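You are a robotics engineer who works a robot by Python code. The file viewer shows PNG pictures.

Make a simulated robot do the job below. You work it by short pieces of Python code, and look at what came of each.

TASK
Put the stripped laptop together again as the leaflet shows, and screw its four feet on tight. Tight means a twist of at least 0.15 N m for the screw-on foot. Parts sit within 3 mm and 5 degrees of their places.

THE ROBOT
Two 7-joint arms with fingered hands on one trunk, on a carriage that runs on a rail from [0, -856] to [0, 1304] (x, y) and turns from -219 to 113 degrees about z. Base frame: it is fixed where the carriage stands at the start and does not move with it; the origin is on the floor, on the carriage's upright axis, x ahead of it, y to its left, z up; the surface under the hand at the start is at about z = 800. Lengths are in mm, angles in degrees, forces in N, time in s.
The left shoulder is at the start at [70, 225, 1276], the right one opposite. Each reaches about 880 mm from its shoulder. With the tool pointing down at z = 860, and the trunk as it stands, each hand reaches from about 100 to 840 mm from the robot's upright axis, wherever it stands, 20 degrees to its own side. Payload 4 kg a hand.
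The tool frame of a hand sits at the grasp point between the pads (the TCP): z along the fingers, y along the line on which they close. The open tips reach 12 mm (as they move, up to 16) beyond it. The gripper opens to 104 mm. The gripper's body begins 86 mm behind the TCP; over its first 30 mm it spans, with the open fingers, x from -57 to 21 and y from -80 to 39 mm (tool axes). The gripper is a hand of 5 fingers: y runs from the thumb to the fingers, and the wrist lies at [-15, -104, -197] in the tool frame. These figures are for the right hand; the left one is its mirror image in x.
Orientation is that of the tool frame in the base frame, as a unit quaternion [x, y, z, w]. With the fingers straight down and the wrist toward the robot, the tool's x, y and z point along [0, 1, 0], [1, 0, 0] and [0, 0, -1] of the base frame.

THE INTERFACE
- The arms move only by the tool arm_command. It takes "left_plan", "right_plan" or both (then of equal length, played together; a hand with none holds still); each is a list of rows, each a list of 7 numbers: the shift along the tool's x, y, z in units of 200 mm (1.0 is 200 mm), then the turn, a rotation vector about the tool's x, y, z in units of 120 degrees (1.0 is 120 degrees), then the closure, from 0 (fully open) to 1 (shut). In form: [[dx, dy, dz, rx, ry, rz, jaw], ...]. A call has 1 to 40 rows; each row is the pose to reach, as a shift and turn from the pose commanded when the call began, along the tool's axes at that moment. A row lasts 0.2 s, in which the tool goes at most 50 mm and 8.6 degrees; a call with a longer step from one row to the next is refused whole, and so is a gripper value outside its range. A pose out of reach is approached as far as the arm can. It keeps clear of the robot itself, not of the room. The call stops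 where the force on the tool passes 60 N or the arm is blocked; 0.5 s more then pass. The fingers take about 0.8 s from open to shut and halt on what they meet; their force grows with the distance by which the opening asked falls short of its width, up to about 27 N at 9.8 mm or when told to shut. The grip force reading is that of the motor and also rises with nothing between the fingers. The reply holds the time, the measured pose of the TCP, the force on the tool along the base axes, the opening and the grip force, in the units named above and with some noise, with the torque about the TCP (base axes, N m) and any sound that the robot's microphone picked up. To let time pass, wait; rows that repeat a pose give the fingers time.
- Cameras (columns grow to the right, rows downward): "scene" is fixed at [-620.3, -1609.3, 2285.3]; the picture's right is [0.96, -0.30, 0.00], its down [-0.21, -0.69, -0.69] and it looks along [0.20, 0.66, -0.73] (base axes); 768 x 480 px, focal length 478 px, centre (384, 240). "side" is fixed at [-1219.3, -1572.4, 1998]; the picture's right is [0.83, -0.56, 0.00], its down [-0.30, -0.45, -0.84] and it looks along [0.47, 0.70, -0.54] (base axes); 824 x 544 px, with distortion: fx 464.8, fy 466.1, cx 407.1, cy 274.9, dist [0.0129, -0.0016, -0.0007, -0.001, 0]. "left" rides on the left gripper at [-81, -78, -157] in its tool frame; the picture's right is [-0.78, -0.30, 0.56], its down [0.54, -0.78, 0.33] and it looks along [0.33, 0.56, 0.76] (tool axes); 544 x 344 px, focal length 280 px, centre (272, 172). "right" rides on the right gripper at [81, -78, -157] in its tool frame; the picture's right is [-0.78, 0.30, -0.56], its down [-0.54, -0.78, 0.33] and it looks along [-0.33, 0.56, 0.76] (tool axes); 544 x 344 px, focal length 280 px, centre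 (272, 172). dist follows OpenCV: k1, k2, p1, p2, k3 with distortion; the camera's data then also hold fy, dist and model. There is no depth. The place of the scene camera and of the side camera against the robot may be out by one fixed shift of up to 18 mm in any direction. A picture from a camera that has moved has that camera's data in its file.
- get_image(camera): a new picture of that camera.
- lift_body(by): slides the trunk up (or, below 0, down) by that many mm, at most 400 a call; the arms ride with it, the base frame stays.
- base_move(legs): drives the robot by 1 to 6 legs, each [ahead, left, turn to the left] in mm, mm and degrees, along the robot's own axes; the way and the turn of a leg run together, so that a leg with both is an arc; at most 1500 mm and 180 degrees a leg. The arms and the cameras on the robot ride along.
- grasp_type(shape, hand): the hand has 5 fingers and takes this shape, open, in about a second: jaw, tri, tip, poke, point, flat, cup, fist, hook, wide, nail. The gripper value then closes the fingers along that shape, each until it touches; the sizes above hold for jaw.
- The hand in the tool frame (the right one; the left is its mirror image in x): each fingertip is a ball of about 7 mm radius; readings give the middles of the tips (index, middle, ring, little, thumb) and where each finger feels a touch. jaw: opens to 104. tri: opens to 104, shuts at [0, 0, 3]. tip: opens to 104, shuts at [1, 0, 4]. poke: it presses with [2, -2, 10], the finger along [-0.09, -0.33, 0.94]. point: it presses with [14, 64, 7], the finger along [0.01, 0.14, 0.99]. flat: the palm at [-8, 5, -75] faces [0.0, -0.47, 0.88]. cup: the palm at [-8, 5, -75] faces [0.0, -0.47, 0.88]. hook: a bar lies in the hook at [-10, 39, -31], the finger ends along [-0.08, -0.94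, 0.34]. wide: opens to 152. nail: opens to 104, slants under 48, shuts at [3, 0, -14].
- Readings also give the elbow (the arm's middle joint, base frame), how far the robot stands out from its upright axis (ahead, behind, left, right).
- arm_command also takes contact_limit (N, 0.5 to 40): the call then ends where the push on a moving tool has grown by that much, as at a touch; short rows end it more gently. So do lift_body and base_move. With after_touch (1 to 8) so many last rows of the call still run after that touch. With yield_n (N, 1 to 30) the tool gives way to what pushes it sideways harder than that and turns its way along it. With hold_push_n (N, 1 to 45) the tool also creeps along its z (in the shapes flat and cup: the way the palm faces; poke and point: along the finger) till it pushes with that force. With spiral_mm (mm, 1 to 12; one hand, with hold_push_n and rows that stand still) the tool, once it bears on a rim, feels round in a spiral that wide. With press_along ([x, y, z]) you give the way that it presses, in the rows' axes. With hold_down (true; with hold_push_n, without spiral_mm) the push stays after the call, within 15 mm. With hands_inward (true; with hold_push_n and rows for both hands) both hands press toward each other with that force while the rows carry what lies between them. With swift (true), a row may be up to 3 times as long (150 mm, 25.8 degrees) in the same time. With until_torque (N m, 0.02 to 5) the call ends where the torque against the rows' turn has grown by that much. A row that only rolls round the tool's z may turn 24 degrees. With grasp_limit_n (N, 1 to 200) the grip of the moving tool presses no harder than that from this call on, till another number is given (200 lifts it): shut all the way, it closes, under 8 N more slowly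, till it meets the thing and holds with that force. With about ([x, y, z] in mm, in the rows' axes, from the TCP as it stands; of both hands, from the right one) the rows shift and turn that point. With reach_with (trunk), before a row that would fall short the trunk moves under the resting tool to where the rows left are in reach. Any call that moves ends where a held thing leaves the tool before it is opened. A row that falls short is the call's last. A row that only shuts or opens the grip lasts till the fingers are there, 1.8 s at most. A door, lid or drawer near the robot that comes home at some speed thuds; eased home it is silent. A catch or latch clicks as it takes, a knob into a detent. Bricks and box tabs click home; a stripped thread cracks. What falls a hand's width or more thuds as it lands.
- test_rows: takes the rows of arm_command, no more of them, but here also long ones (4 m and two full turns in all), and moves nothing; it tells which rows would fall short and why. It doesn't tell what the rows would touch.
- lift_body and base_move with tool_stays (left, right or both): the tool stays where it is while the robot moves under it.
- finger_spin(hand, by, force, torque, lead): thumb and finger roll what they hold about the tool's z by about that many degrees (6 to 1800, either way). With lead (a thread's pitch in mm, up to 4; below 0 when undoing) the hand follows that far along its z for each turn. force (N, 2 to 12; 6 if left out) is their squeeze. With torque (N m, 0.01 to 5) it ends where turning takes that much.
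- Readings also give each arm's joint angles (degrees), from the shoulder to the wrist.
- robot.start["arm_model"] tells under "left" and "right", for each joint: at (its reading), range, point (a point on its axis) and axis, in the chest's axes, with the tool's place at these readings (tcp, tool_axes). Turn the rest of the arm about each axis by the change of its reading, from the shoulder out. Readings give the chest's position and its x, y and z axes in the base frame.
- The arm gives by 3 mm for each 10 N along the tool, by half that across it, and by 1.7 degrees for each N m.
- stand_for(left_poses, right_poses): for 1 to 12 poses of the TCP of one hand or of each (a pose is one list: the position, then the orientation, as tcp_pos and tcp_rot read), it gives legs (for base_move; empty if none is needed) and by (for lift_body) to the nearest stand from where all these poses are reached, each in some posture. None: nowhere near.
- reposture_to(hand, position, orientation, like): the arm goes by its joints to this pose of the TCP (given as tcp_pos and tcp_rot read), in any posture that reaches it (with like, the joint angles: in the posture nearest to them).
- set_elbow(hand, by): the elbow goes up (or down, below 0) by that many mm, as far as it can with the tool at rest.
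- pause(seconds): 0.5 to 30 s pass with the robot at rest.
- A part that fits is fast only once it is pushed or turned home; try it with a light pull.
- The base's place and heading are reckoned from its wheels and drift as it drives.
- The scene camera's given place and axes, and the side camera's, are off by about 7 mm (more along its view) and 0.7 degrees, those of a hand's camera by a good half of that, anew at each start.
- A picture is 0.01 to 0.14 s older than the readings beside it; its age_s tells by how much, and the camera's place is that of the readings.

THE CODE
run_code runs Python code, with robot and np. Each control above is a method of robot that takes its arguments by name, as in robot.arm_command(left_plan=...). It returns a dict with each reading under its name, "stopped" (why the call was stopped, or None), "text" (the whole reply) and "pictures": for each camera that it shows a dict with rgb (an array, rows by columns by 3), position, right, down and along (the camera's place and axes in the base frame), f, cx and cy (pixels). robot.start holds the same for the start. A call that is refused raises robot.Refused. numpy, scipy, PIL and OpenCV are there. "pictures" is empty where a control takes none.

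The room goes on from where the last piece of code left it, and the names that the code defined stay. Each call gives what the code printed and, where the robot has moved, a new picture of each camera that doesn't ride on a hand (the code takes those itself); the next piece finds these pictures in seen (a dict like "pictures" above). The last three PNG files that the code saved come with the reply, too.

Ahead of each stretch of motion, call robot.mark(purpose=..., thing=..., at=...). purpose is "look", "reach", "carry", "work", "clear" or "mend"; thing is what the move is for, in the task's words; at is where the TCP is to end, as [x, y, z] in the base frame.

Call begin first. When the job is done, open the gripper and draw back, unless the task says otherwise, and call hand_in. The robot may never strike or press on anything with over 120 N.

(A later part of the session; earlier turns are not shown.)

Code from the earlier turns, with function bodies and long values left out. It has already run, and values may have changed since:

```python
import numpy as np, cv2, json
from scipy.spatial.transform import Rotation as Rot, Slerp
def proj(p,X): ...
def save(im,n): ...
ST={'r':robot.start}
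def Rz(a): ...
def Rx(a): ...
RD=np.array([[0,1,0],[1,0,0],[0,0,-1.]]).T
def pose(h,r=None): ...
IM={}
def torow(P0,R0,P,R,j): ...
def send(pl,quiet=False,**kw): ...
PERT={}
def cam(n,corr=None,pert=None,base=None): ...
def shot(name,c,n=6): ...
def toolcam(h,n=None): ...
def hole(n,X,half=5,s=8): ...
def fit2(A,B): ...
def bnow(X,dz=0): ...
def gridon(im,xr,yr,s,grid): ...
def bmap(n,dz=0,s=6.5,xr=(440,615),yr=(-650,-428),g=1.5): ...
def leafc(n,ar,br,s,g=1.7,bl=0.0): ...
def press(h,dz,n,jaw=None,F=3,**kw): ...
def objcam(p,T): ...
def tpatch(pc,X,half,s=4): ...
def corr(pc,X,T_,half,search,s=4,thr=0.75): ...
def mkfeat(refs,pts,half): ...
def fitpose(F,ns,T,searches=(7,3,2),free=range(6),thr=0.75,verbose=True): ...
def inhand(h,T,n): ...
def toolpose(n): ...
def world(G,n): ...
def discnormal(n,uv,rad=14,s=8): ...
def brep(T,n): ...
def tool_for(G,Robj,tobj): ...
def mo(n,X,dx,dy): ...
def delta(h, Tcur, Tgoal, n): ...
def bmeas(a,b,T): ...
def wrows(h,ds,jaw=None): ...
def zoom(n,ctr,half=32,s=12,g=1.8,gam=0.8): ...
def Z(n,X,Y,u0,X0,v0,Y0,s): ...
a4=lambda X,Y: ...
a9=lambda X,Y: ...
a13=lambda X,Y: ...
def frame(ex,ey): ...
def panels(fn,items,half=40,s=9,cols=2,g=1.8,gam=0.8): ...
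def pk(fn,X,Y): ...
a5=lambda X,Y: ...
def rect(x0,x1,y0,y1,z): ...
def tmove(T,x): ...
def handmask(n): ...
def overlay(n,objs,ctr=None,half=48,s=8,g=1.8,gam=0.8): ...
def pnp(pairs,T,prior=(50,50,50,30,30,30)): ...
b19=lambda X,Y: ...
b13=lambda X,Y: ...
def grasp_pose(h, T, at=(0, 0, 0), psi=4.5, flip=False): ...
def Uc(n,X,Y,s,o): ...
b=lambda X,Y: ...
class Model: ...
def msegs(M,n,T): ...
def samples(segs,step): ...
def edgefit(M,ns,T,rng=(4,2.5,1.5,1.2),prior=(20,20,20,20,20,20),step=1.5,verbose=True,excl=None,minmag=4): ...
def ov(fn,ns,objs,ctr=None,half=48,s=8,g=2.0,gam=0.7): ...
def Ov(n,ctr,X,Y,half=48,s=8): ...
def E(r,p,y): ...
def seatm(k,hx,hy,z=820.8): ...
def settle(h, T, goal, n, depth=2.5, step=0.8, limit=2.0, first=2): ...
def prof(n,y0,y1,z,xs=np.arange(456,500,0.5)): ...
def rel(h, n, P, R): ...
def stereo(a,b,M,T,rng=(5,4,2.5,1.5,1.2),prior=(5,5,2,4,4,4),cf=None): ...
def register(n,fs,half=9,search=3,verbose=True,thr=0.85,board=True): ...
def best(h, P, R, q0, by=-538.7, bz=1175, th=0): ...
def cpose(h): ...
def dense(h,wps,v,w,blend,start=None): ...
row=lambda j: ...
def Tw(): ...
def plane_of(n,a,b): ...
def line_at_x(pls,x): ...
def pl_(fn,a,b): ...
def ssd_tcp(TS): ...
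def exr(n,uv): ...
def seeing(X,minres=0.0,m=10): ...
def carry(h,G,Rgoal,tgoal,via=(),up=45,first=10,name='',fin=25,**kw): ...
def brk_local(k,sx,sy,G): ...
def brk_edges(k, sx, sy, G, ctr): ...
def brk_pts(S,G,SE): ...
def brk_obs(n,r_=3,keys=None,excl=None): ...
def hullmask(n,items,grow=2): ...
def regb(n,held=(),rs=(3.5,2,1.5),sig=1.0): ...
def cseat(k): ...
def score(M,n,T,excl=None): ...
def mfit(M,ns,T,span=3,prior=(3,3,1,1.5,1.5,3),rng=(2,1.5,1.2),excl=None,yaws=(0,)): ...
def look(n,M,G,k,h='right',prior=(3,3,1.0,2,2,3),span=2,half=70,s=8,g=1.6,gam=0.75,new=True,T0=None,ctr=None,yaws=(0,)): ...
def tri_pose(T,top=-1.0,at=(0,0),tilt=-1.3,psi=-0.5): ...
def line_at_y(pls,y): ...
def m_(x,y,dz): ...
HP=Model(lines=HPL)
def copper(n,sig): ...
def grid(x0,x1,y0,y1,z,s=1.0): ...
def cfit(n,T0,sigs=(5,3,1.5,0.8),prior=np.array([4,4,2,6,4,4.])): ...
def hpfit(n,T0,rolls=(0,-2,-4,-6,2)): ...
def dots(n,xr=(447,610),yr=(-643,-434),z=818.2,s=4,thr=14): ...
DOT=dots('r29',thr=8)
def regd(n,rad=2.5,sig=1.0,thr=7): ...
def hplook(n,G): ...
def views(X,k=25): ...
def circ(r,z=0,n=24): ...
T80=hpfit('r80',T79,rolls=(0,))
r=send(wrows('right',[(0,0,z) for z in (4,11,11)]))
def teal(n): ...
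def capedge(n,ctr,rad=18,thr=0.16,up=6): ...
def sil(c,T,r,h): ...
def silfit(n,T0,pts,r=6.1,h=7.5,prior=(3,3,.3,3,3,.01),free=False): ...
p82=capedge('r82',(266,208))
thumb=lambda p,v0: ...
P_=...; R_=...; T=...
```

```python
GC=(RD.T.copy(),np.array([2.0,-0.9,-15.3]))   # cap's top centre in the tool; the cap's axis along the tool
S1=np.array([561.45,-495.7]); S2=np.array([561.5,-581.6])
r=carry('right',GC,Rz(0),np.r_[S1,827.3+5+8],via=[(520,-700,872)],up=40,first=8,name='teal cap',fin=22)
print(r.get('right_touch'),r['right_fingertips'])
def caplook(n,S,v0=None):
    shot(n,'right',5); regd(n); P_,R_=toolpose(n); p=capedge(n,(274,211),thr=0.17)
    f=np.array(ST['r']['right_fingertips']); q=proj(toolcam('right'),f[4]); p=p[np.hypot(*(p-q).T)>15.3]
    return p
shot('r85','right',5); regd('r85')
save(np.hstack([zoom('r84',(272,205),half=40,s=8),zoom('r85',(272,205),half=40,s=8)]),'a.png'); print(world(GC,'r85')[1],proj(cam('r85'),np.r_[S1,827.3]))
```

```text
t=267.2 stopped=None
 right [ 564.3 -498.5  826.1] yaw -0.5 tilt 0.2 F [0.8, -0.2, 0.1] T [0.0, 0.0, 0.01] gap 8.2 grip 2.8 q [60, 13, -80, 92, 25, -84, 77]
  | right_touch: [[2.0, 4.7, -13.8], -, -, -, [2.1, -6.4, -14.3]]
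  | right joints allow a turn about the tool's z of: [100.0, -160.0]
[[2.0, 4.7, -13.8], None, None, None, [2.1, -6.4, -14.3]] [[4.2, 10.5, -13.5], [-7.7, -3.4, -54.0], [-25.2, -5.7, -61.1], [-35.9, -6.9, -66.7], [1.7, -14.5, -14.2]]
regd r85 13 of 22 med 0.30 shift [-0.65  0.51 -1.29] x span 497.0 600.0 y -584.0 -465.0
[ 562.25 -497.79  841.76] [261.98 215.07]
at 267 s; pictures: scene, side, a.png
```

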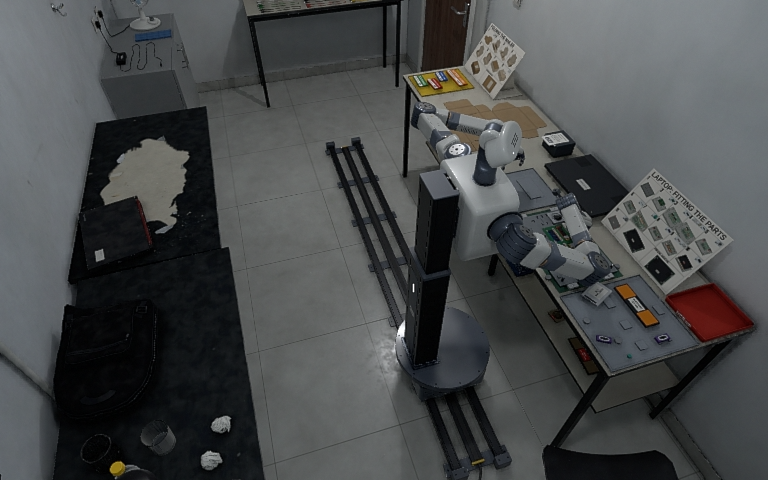

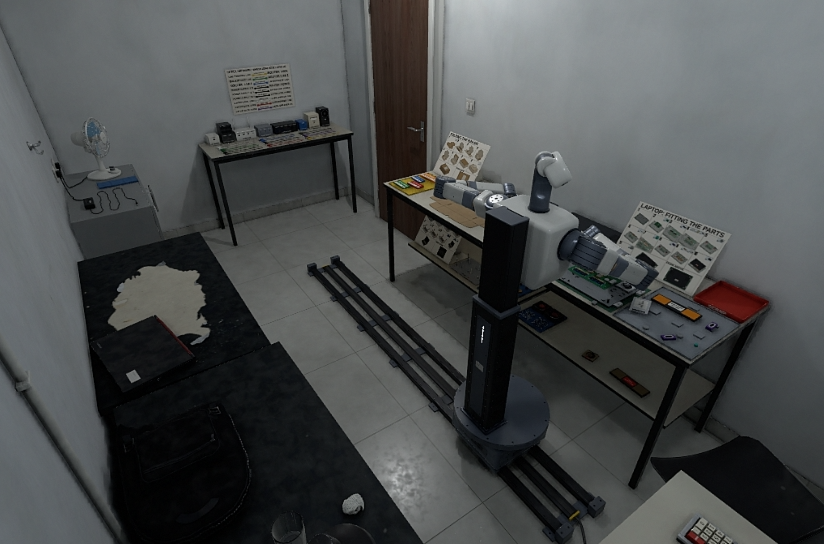

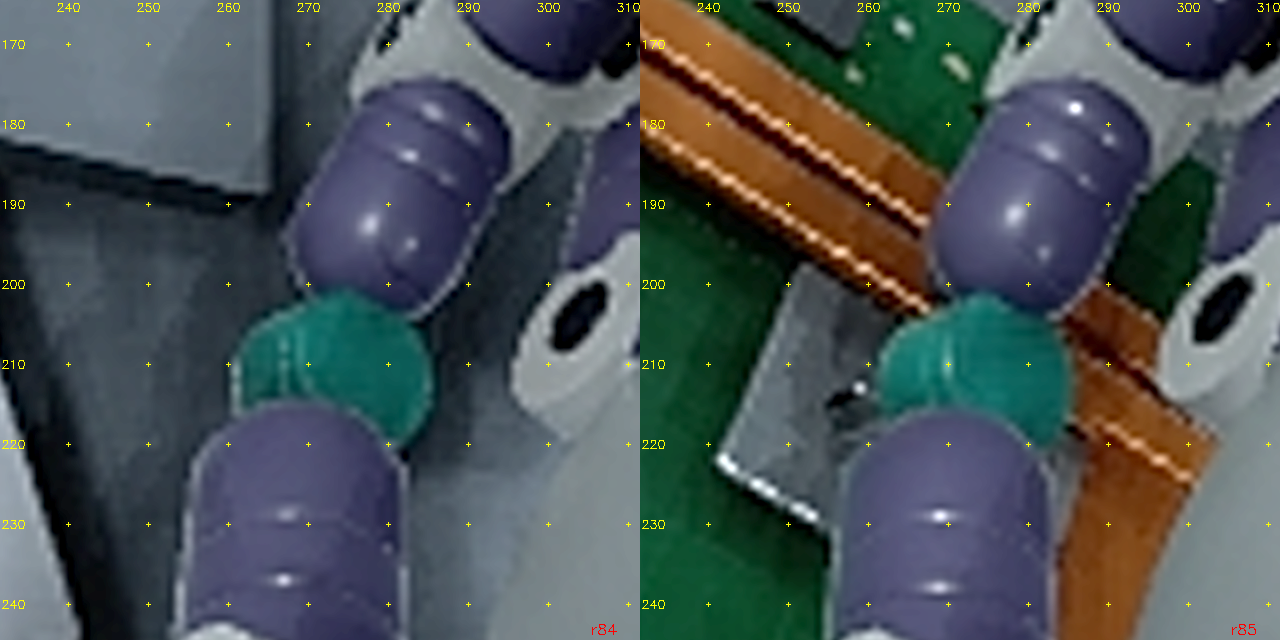

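```python
shot('r86','right',12); PERT['r86']=PERT['r85'].copy(); regd('r86')
def capov(n,T,r=6.4,h=8,half=17,s=18,ctr=(274,211),extra=()):
    M=Model(cyls=[(r,-h,0,'b')]); im=overlay(n,[(msegs(M,n,T),T)]+list(extra),ctr,half,s,1.9,0.9); return im
Ts={}
for n,v0 in (('r83',216.5),('r84',214.3),('r86',215.3)):
    P_,R_=toolpose(n); p=capedge(n,(274,211),thr=0.19); p=p[~thumb(p,v0)]
    Ts[n]=silfit(n,(np.eye(3),P_+R_@[2.0,-0.9,-15.3]),p,r=6.5,h=8,prior=(3,3,.3,8,8,.01)); print(inhand('right',Ts[n],n)[1])
save(np.vstack([np.hstack([zoom(n,(274,211),17,18,1.9,0.9) for n in Ts]),np.hstack([capov(n,Ts[n]) for n in Ts])]),'a.png')
```

```text
regd r86 13 of 22 med 0.30 shift [-0.66  0.52 -1.29] x span 497.0 600.0 y -584.0 -465.0
r83 t [ 464.24 -875.8   813.66] rpy [-2.67  1.71 -0.04] r,h 6.50 8.00 med 0.23
[  2.27  -1.14 -15.37]
r84 t [ 463.3  -875.44  823.22] rpy [-0.96  4.07 -0.03] r,h 6.50 8.00 med 0.21
[  2.11  -0.79 -15.33]
r86 t [ 560.76 -496.56  841.66] rpy [-14.04  -7.55   0.93] r,h 6.50 8.00 med 0.20
[  3.23  -2.39 -15.2 ]
at 267 s; pictures: a.png
```

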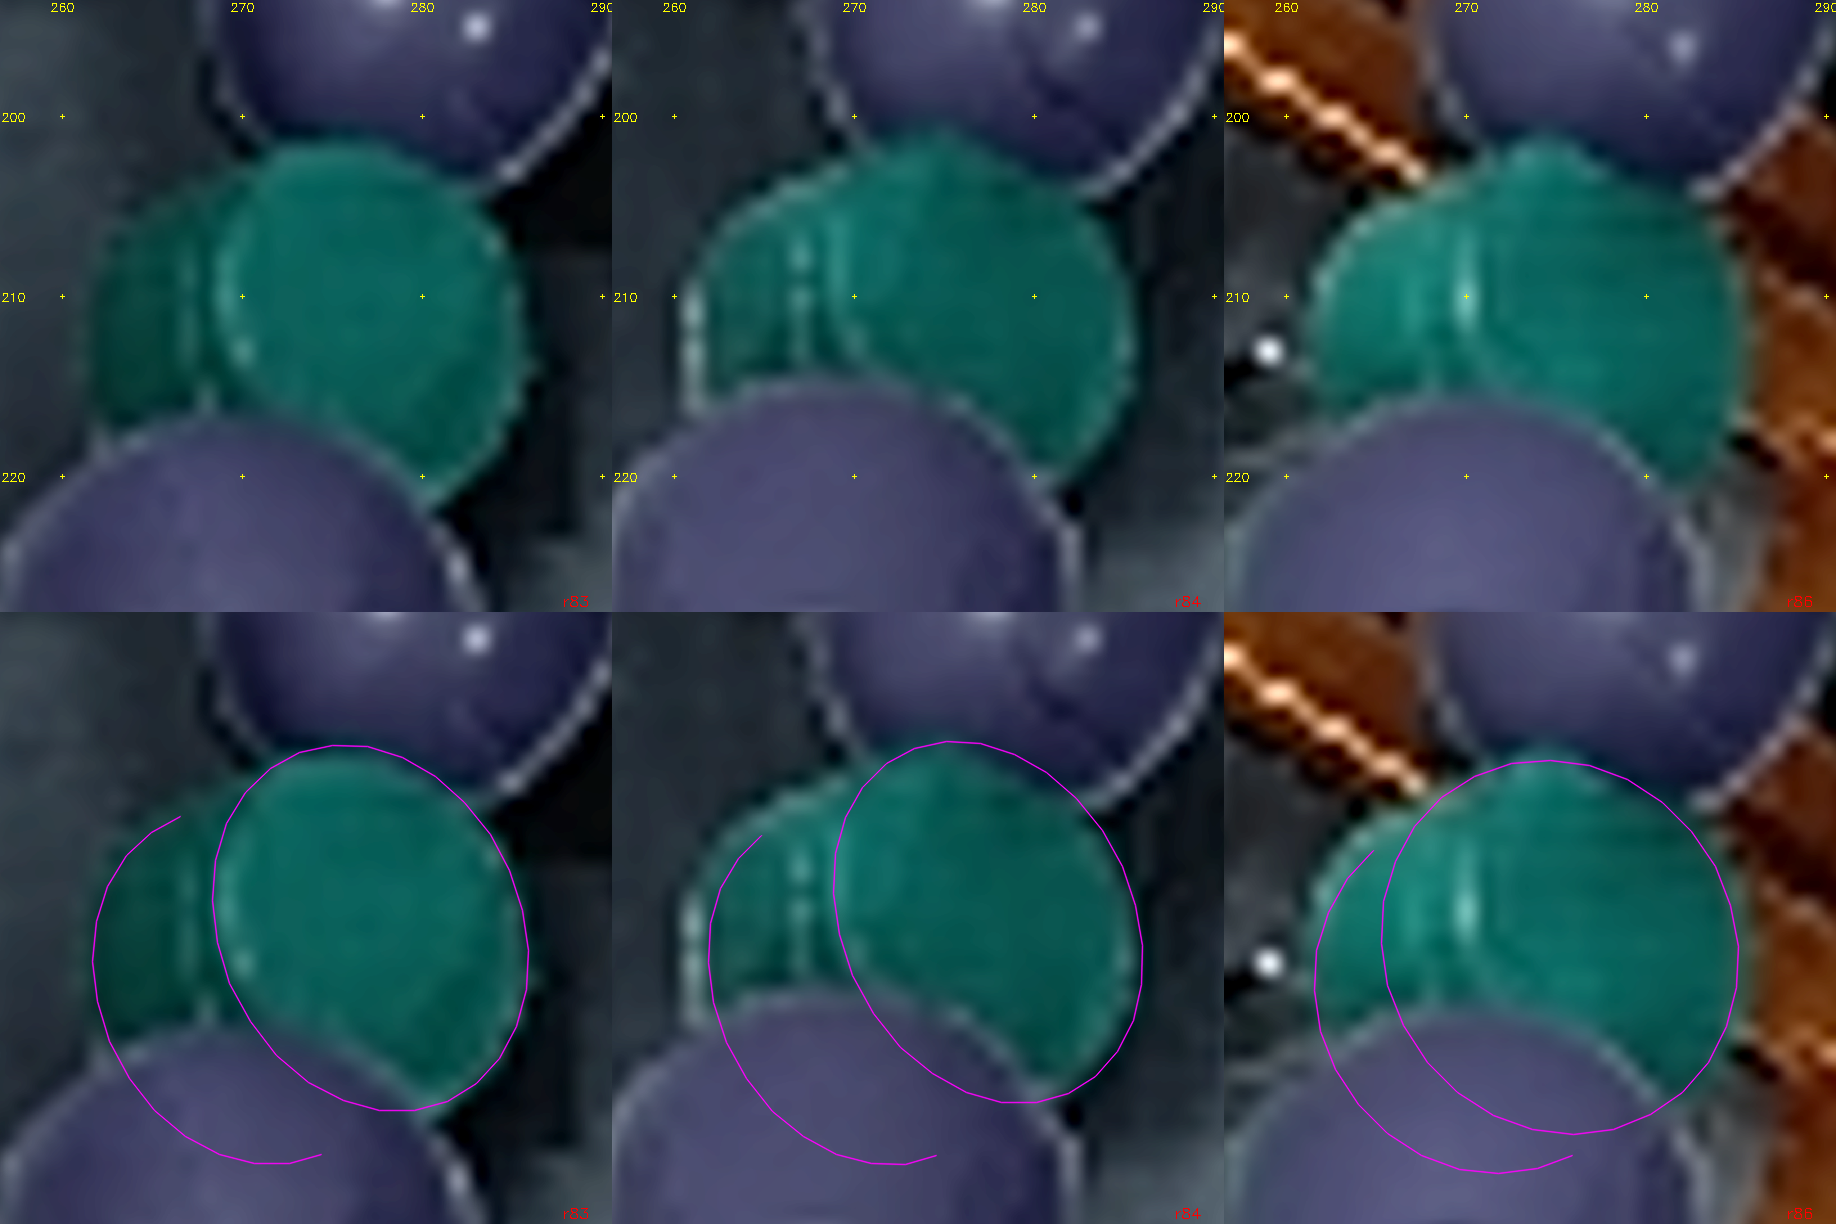

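```python
Tb=edgefit(HP,['r86'],T80,rng=(2.5,1.5,1.2),prior=(2,2,.3,.1,.3,.3),excl=lambda n,uv:np.hypot(uv[:,0]-274,uv[:,1]-211)<15)
print(Tb[1]-T80[1])
pins=[((561.45,-495.7,821.3),(561.45,-495.7,827.3))]
save(np.hstack([overlay('r86',[(msegs(HP,'r86',T80),T80),(pins,(np.eye(3),np.zeros(3)))],(262,211),30,15,1.6,0.8),overlay('r86',[(msegs(HP,'r86',T80),T80)],(262,190),150,3,1.3,0.8)]),'a.png')
Dn=dots('r86',thr=7); d=np.linalg.norm(Dn[:,None,:2]-DOT[None,:,:2],axis=-1); j=d.argmin(1); ok=d.min(1)<2.5; print(np.c_[Dn[ok,:2],(Dn-DOT[j])[ok,:2]].round(1))
```

```text
edgefit [('r86', 228)] med 0.19 t [ 562.58 -538.2   821.08] rpy [ 0.44 -0.15  0.07]
[ 0.57 -0.01  0.03]
[[ 599.8 -488.4   -0.1   -0. ]
 [ 599.7 -494.8    0.1    0.1]
 [ 592.9 -465.2    0.    -0.1]
 [ 592.4 -485.7    0.     0.3]
 [ 537.2 -483.5    0.1    0.1]
 [ 536.8 -467.2    0.1    0. ]
 [ 531.7 -577.2   -0.2   -0.1]
 [ 529.4 -583.5   -0.2    0.2]
 [ 527.1 -575.    -0.1   -0.4]
 [ 511.3 -545.2   -0.     0. ]
 [ 499.6 -491.9    0.1    0.1]
 [ 499.4 -521.2    0.     0. ]
 [ 497.3 -474.5    0.    -0.4]]
at 267 s; pictures: a.png
```

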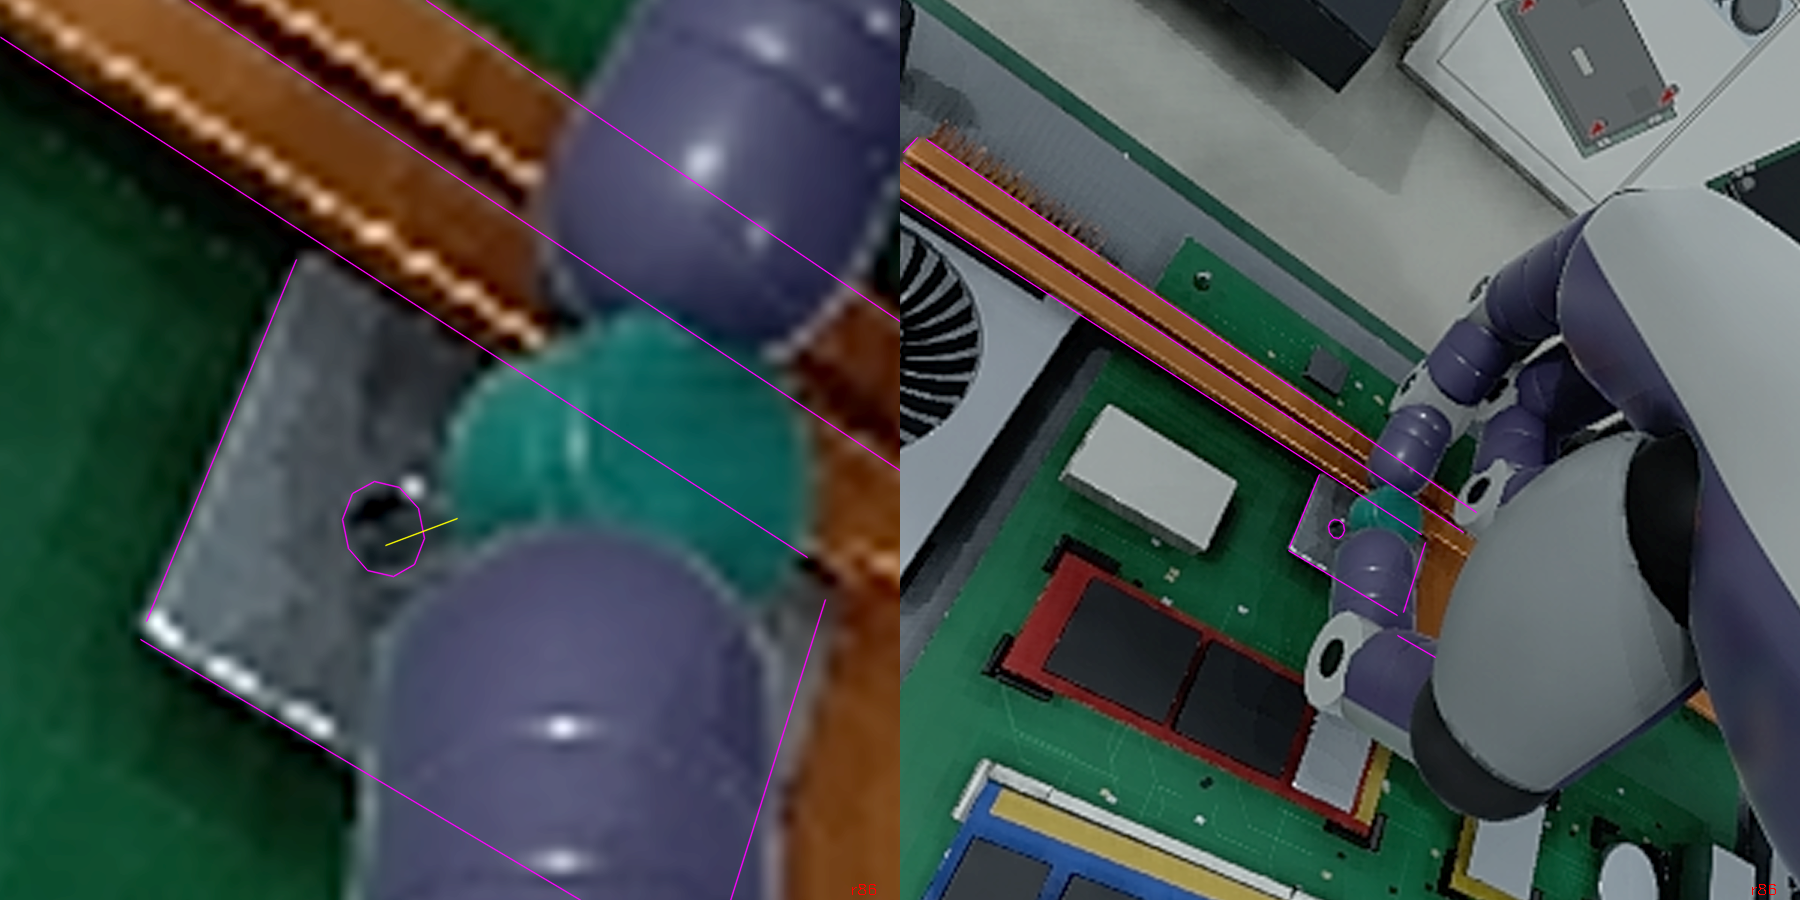

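```python
Tt=world(GC,'r86'); Rc=Rx(5)@Tt[0]; Tb=(Rc,Tt[1]-Rc@[0,0,8]); print(Tb[1])
GB=inhand('right',Tb,'r86')
Pn,Rn=delta('right',Tb,(Rx(1),np.r_[S1,829.3]),'r86'); P0,R0=pose('right')
robot.mark(purpose='carry',thing='teal cap',at=(Pn-[0,0,5]).tolist())
rows=[torow(P0,R0,Pn+[0,0,z],Rn,1.0) for z in (2.5,0,0)]
t=robot.test_rows(right_plan=rows)['text']; assert 'every row is in reach' in t,t
r=send({'right_plan':rows}); print(r.get('right_touch'))
shot('r87','right',8); regd('r87'); print(world(GB,'r87')[1])
save(np.hstack([zoom(n,(274,211),22,14,1.9,0.9) for n in ('r86','r87')]),'a.png')
```

```text
[ 562.21 -497.1   833.78]
t=268.0 stopped=None
 right [ 561.7 -497.6  822.5] yaw 0.0 tilt 3.8 F [0.3, 1.4, 0.0] T [-0.03, -0.02, -0.03] gap 8.2 grip 3.4 q [60, 11, -82, 90, 24, -87, 76]
  | right_touch: [[1.4, 4.9, -14.7], -, -, -, [1.0, -7.4, -13.9]]
  | right joints allow a turn about the tool's z of: [90.0, -150.0]
[[1.4, 4.9, -14.7], None, None, None, [1.0, -7.4, -13.9]]
regd r87 11 of 20 med 0.32 shift [ 0.49 -1.24 -0.42] x span 497.0 600.0 y -584.0 -465.0
[ 560.77 -496.2   829.76]
at 268 s; pictures: scene, side, a.png
```

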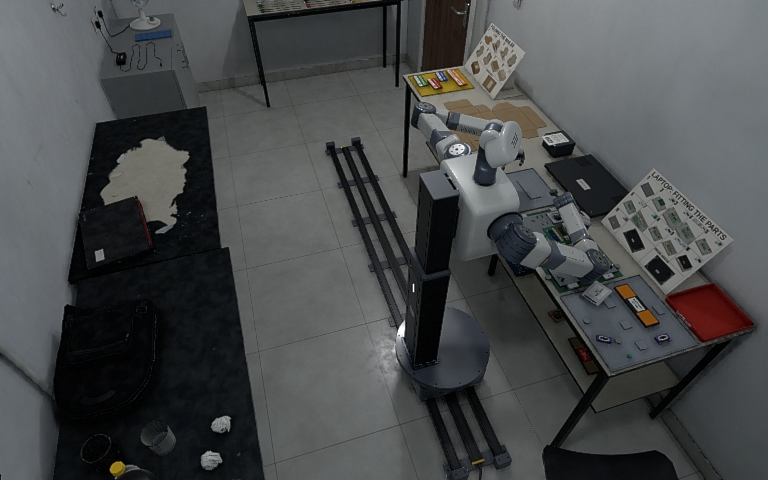

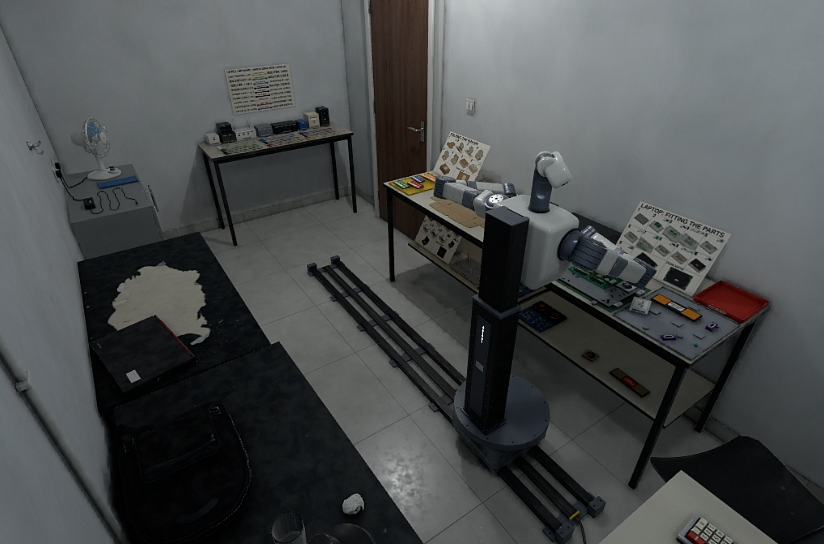

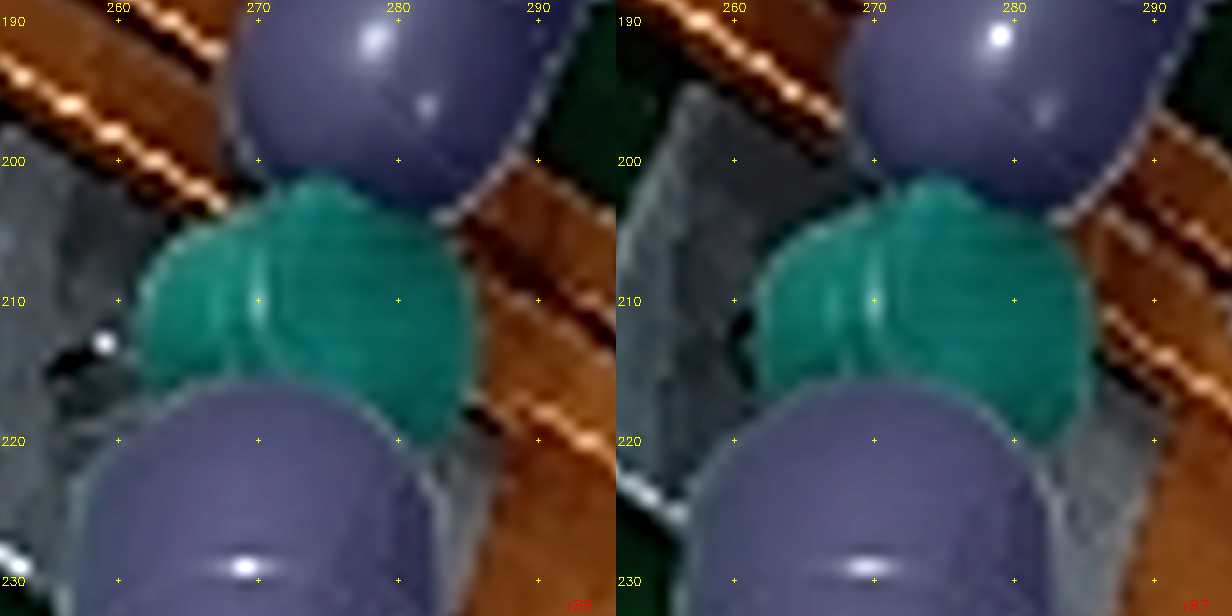

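```python
Tb=world(GB,'r87')
r=settle('right',Tb,(Tb[0],np.r_[S1+[0.1,0.05],822.0]),'r87',depth=1.0,step=0.9,limit=1.5); print(r.get('right_touch'),r['right_fingertips'])
shot('r88','right',8); regd('r88'); print(world(GB,'r88')[1])
save(np.hstack([zoom(n,(274,211),26,12,1.9,0.9) for n in ('r87','r88')]),'a.png')
```

```text
t=270.2 stopped=stopped in row 9 (right hand): the force on the tool changed by as much as was asked; the commanded pose now lies on the row's line, as far along as the tool got
 right [ 563.5 -498.4  818.4] yaw 0.2 tilt 3.6 F [-0.3, -0.3, 0.8] T [-0.02, 0.0, 0.02] gap 8.5 grip 3.3 q [60, 11, -82, 90, 24, -86, 76]
  | right_touch: [[2.9, 6.0, -12.6], -, -, -, [1.8, -7.3, -14.1]]
  | right joints allow a turn about the tool's z of: [90.0, -150.0]
  | stopped in row 9 (right hand): the force on the tool changed by as much as was asked; the commanded pose now lies on the row's line, as far along as the tool got
[[2.9, 6.0, -12.6], None, None, None, [1.8, -7.3, -14.1]] [[4.2, 10.5, -13.5], [-7.7, -3.4, -54.0], [-25.2, -5.7, -61.1], [-35.9, -6.9, -66.7], [1.7, -14.5, -14.2]]
regd r88 10 of 21 med 0.26 shift [-0.94 -1.59 -0.8 ] x span 497.0 600.0 y -584.0 -465.0
[ 562.1  -494.95  826.  ]
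at 270 s; pictures: scene, side, a.png
```

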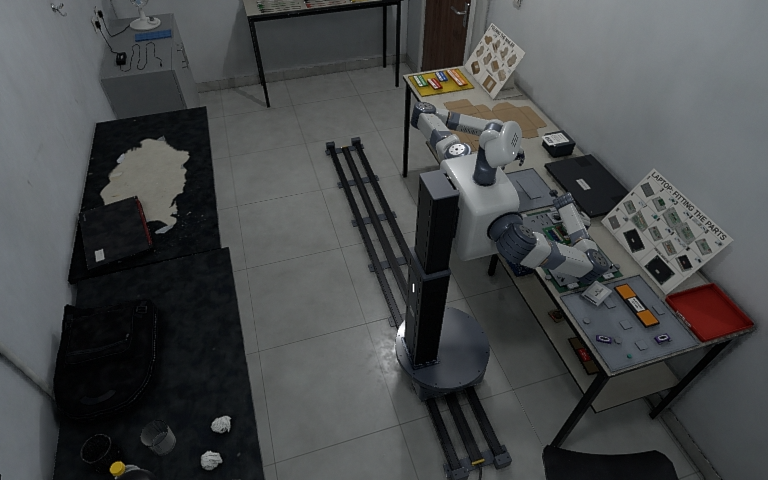

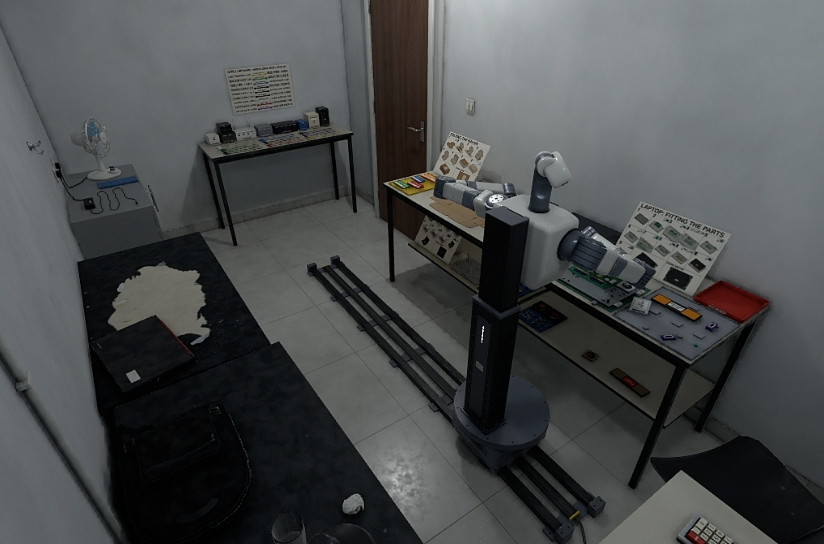

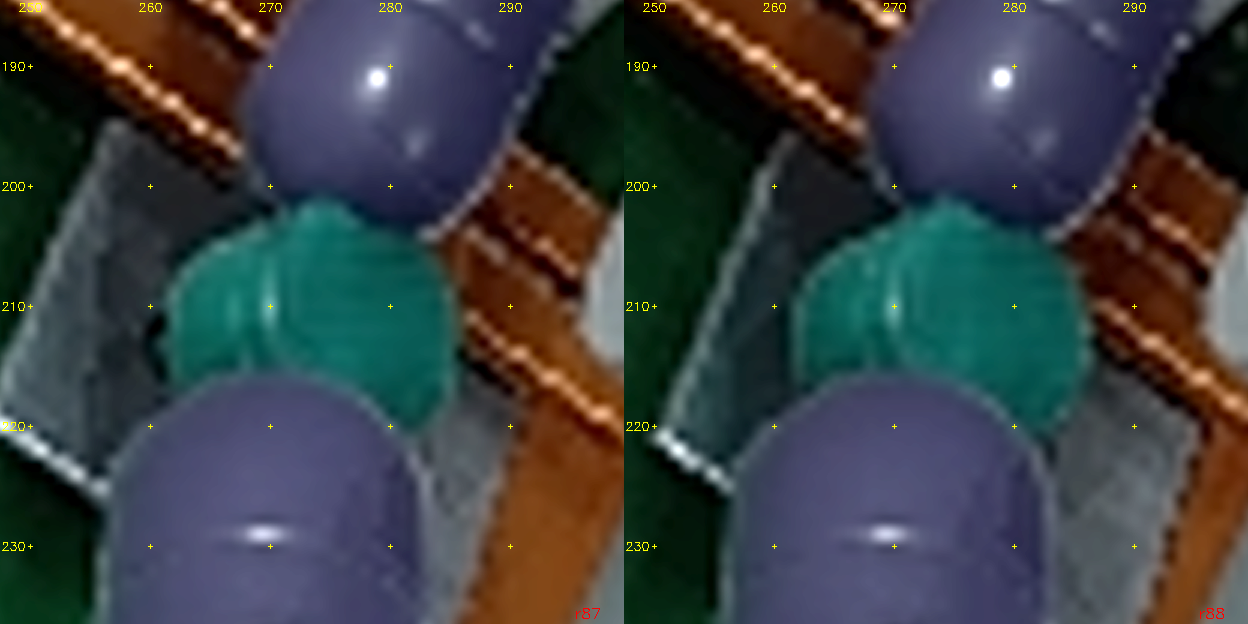

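```python
robot.mark(purpose='work',thing='teal cap',at=(pose('right')[0]+[0,0,5]).tolist())
r=send(wrows('right',[(0,0,0.4),(0,0,0.6),(0,0,1),(0,0,6),(-0.6,-0.2,13),(-0.6,-0.2,13)],jaw=[0.87,0.84,0.84,0.84,0.84,0.84]))
shot('r89','right',8); regd('r89')
P_,R_=toolpose('r89'); print(P_,r['right_fingertips'])
Tc=(np.eye(3),np.r_[S1,831.0])
save(np.hstack([zoom('r89',(266,213),26,12,1.9,0.9),capov('r89',Tc,half=26,s=12,ctr=(266,213))]),'a.png')
```

```text
t=272.2 stopped=None
 right [ 563.  -497.2  832.5] yaw 0.3 tilt 3.8 F [0.1, 0.5, -0.5] T [-0.02, 0.03, -0.02] gap 17.7 grip 0.0 q [61, 11, -81, 91, 24, -88, 75]
  | right joints allow a turn about the tool's z of: [90.0, -150.0]
regd r89 11 of 21 med 0.19 shift [ 0.18 -1.38 -0.8 ] x span 497.0 600.0 y -584.0 -465.0
[ 562.4  -498.17  832.01] [[2.4, 16.3, -14.1], [-8.6, -4.0, -47.7], [-25.6, -7.2, -55.4], [-36.0, -7.6, -61.9], [1.6, -16.5, -15.0]]
at 272 s; pictures: scene, side, a.png
```

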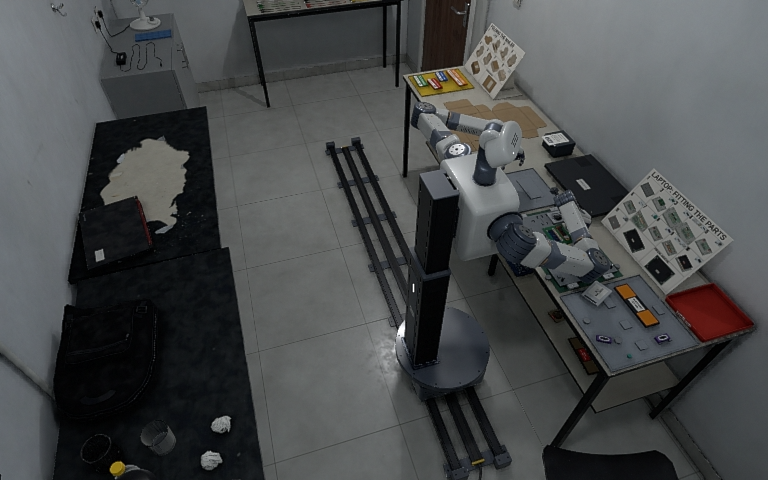

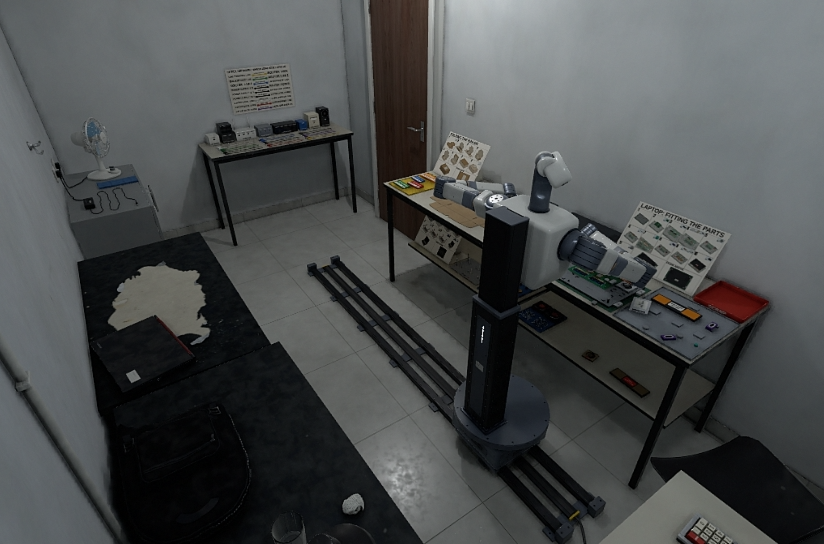

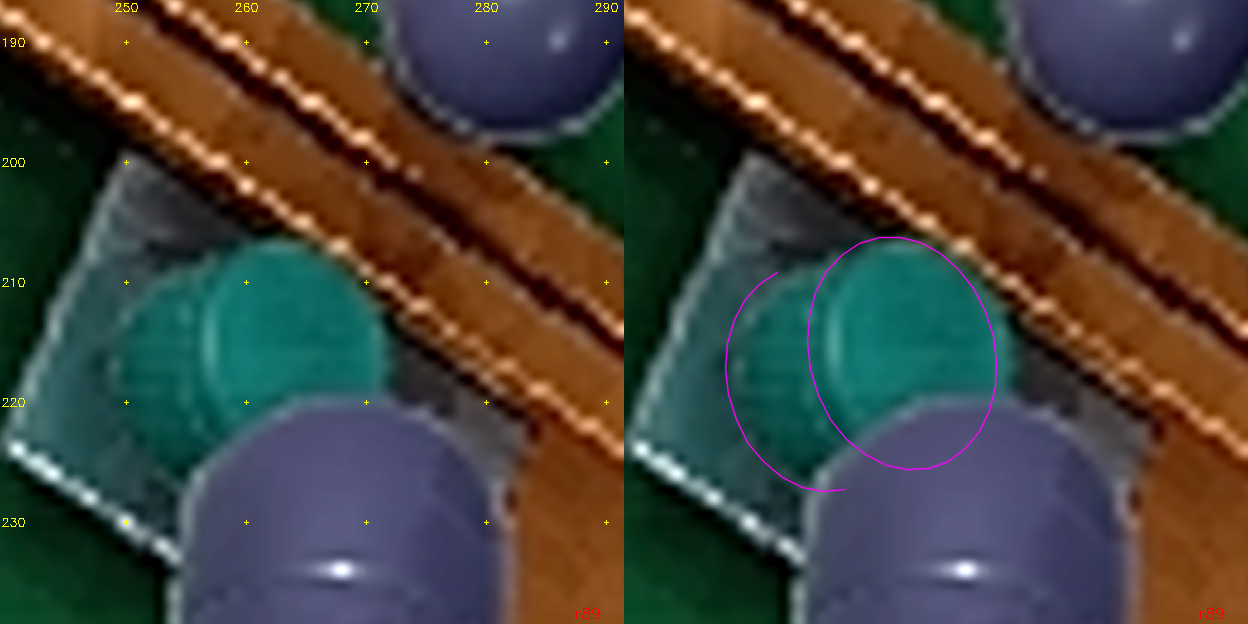

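```python
r=send(wrows('right',[(0,-0.4,0),(0,-0.4,-1),(0,-0.4,-3)],jaw=[1.0,1.0,1.0]),quiet=True)
print(pose('right')[0],r['right_fingertips'])
r=send(wrows('right',[(0,0,-z) for z in (1.5,3,4.5,6,7.5,9)]),contact_limit=2.0); print(r.get('right_touch'))
r=press('right',0,5,F=10); print(r.get('right_touch'))
```

```text
[ 563.9 -497.4  829. ] [[4.3, 4.1, -13.6], [-9.6, -2.8, -51.3], [-24.8, -7.2, -59.7], [-35.7, -7.9, -65.3], [3.3, -7.6, -15.0]]
t=275.4 stopped=stopped in row 5 (right hand): the force on the tool changed by as much as was asked; the commanded pose now lies on the row's line, as far along as the tool got
 right [ 562.8 -497.7  824.9] yaw 0.1 tilt 3.8 F [0.7, -0.1, 1.6] T [-0.01, 0.04, 0.02] gap 0.0 grip 6.5 q [60, 11, -81, 90, 24, -87, 75]
  | right joints allow a turn about the tool's z of: [90.0, -150.0]
  | stopped in row 5 (right hand): the force on the tool changed by as much as was asked; the commanded pose now lies on the row's line, as far along as the tool got
None
t=276.6 stopped=None
 right [ 564.  -496.5  822. ] yaw 0.2 tilt 3.7 F [0.5, 0.8, 8.6] T [0.0, 0.03, 0.01] gap 0.0 grip 6.7 q [60, 11, -81, 90, 23, -86, 76]
  | left_mean force: [0.15, -0.1, -0.08]
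  | right_mean force: [0.29, 1.12, 6.39]
  | right joints allow a turn about the tool's z of: [90.0, -150.0]
None
at 277 s; pictures: scene, side
```

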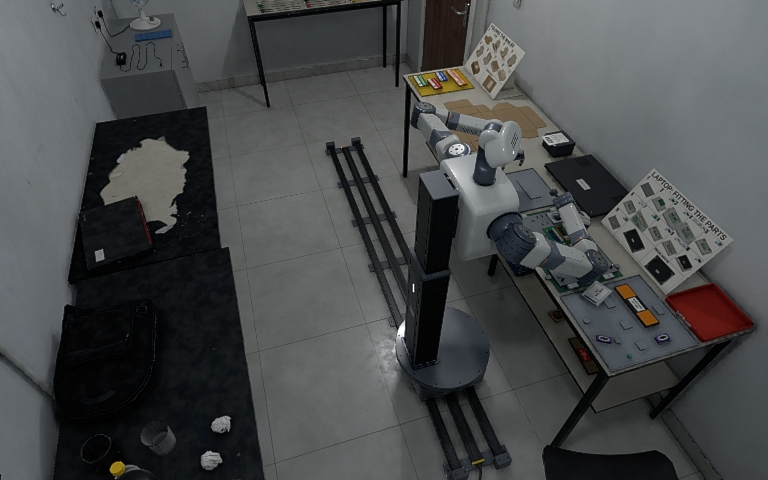

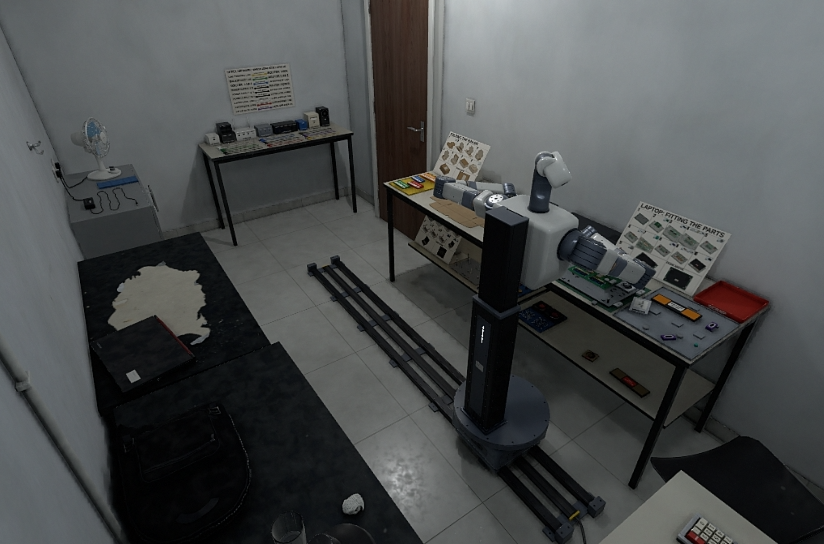

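```python
shot('r90','right',8); regd('r90'); print(toolpose('r90')[0],ST['r']['right_fingertips']); print(ST['r']['text'])
Tc=(np.eye(3),np.r_[S1,830.0])
save(np.hstack([zoom('r90',(266,213),26,12,1.9,0.9),capov('r90',Tc,half=26,s=12,ctr=(266,213))]),'a.png')
```

```text
regd r90 10 of 22 med 0.27 shift [-0.88 -1.09 -0.53] x span 497.0 600.0 y -584.0 -465.0
[ 562.67 -498.11  822.56] [[4.9, 3.0, -15.4], [-8.1, -1.9, -58.7], [-25.5, -4.2, -67.0], [-36.8, -4.9, -71.8], [2.8, -7.2, -15.7]]
clock: 276.6
left_tcp_pos: [447.0, -119.6, 919.7]
left_tcp_rot: [0.707, 0.707, 0.0, 0.003]
left_wrist_force: [0.0, 0.2, -0.6]
left_mean force: [0.15, -0.1, -0.08]
left_torque: [-0.01, 0.03, -0.02]
left_finger_gap: 71.8
left_grasp_force: 0.1
left_shape: nail
left_fingertips: [[0.1, 43.0, 4.3], [9.8, -3.4, -47.1], [24.0, -7.5, -54.8], [36.0, -8.1, -61.8], [-0.5, -43.3, 3.7]]
left_joint angles: [107.1, 96.1, -118.5, 123.0, 60.5, -49.4, 37.3]
left_elbow: [53.2, 24.9, 1165.9]
right_tcp_pos: [564.0, -496.5, 822.0]
right_tcp_rot: [0.706, 0.708, -0.017, 0.027]
right_wrist_force: [0.5, 0.8, 8.6]
right_mean force: [0.29, 1.12, 6.39]
right_torque: [0.0, 0.03, 0.01]
right_finger_gap: 0.0
right_grasp_force: 6.7
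right_shape: nail
right_fingertips: [[4.9, 3.0, -15.4], [-8.1, -1.9, -58.7], [-25.5, -4.2, -67.0], [-36.8, -4.9, -71.8], [2.8, -7.2, -15.7]]
right_joint angles: [59.9, 10.8, -80.9, 90.1, 23.2, -86.4, 75.5]
right_elbow: [366.0, -807.3, 1015.5]
right joints allow a turn about the tool's z of: [90.0, -150.0]
trunk travel left (down, up): [-676.0, 264.0]
robot x, y, heading: [1.9, -538.1, 0.1]
stands out: [611.0, 228.0, 2063.0, 537.0]
chest position: [-0.8, -539.5, 1180.7]
chest axes: [[1.0, 0.0029, 0.0009], [-0.0029, 1.0, -0.0001], [-0.0009, 0.0001, 1.0]]
at 277 s; pictures: a.png
```

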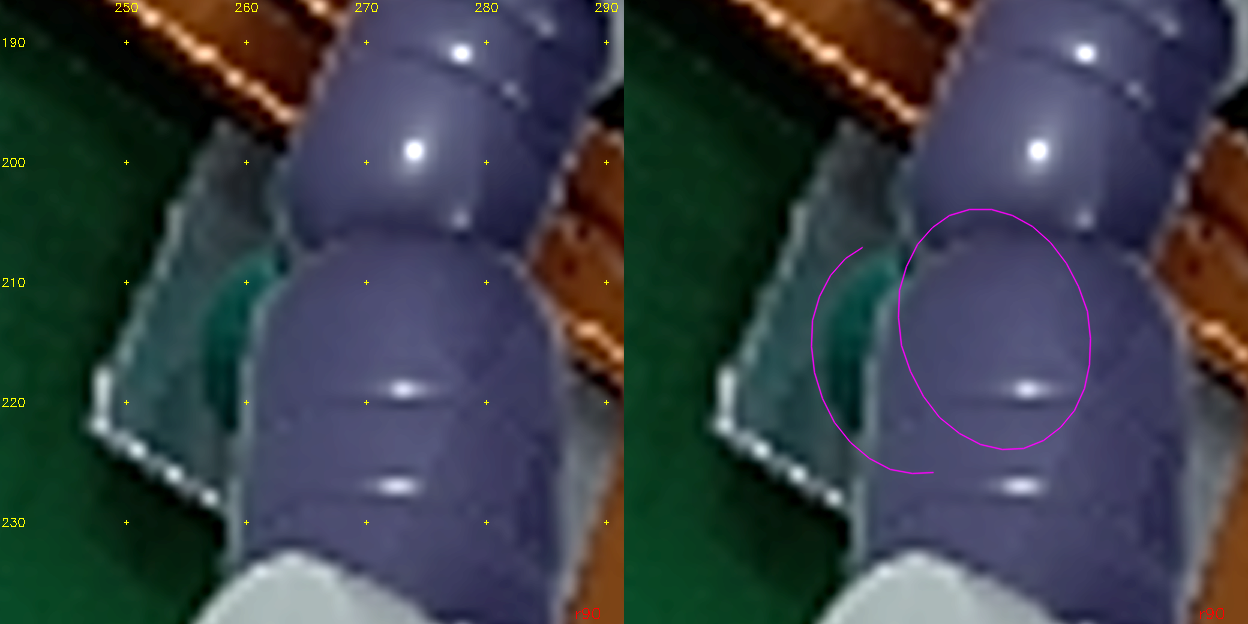

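```python
r=press('right',0,6,F=18); print(r['right_fingertips'])
shot('r91','right',8); regd('r91'); print(toolpose('r91')[0])
save(np.hstack([capov('r90',Tc,half=26,s=12,ctr=(266,213)),capov('r91',Tc,half=26,s=12,ctr=(266,213))]),'a.png')
```

```text
t=278.1 stopped=None
 right [ 563.  -497.   821.3] yaw 0.2 tilt 3.5 F [0.7, 0.8, 17.4] T [0.06, 0.05, -0.02] gap 0.0 grip 6.3 q [60, 11, -81, 90, 23, -86, 76]
  | left_mean force: [0.04, 0.12, -0.08]
  | right_mean force: [0.86, 0.38, 15.52]
  | right_touch: [[4.2, 1.7, -11.2], -, -, -, [2.9, -4.4, -11.8]]
  | right joints allow a turn about the tool's z of: [90.0, -150.0]
  | heard: snap
[[5.4, 2.8, -16.0], [-8.1, -1.9, -58.7], [-25.5, -4.2, -67.0], [-36.8, -4.9, -71.8], [2.5, -6.7, -16.1]]
regd r91 11 of 20 med 0.39 shift [-0.   -1.18 -0.26] x span 497.0 600.0 y -584.0 -465.0
[ 563.02 -498.17  821.29]
at 278 s; pictures: scene, side, a.png
```

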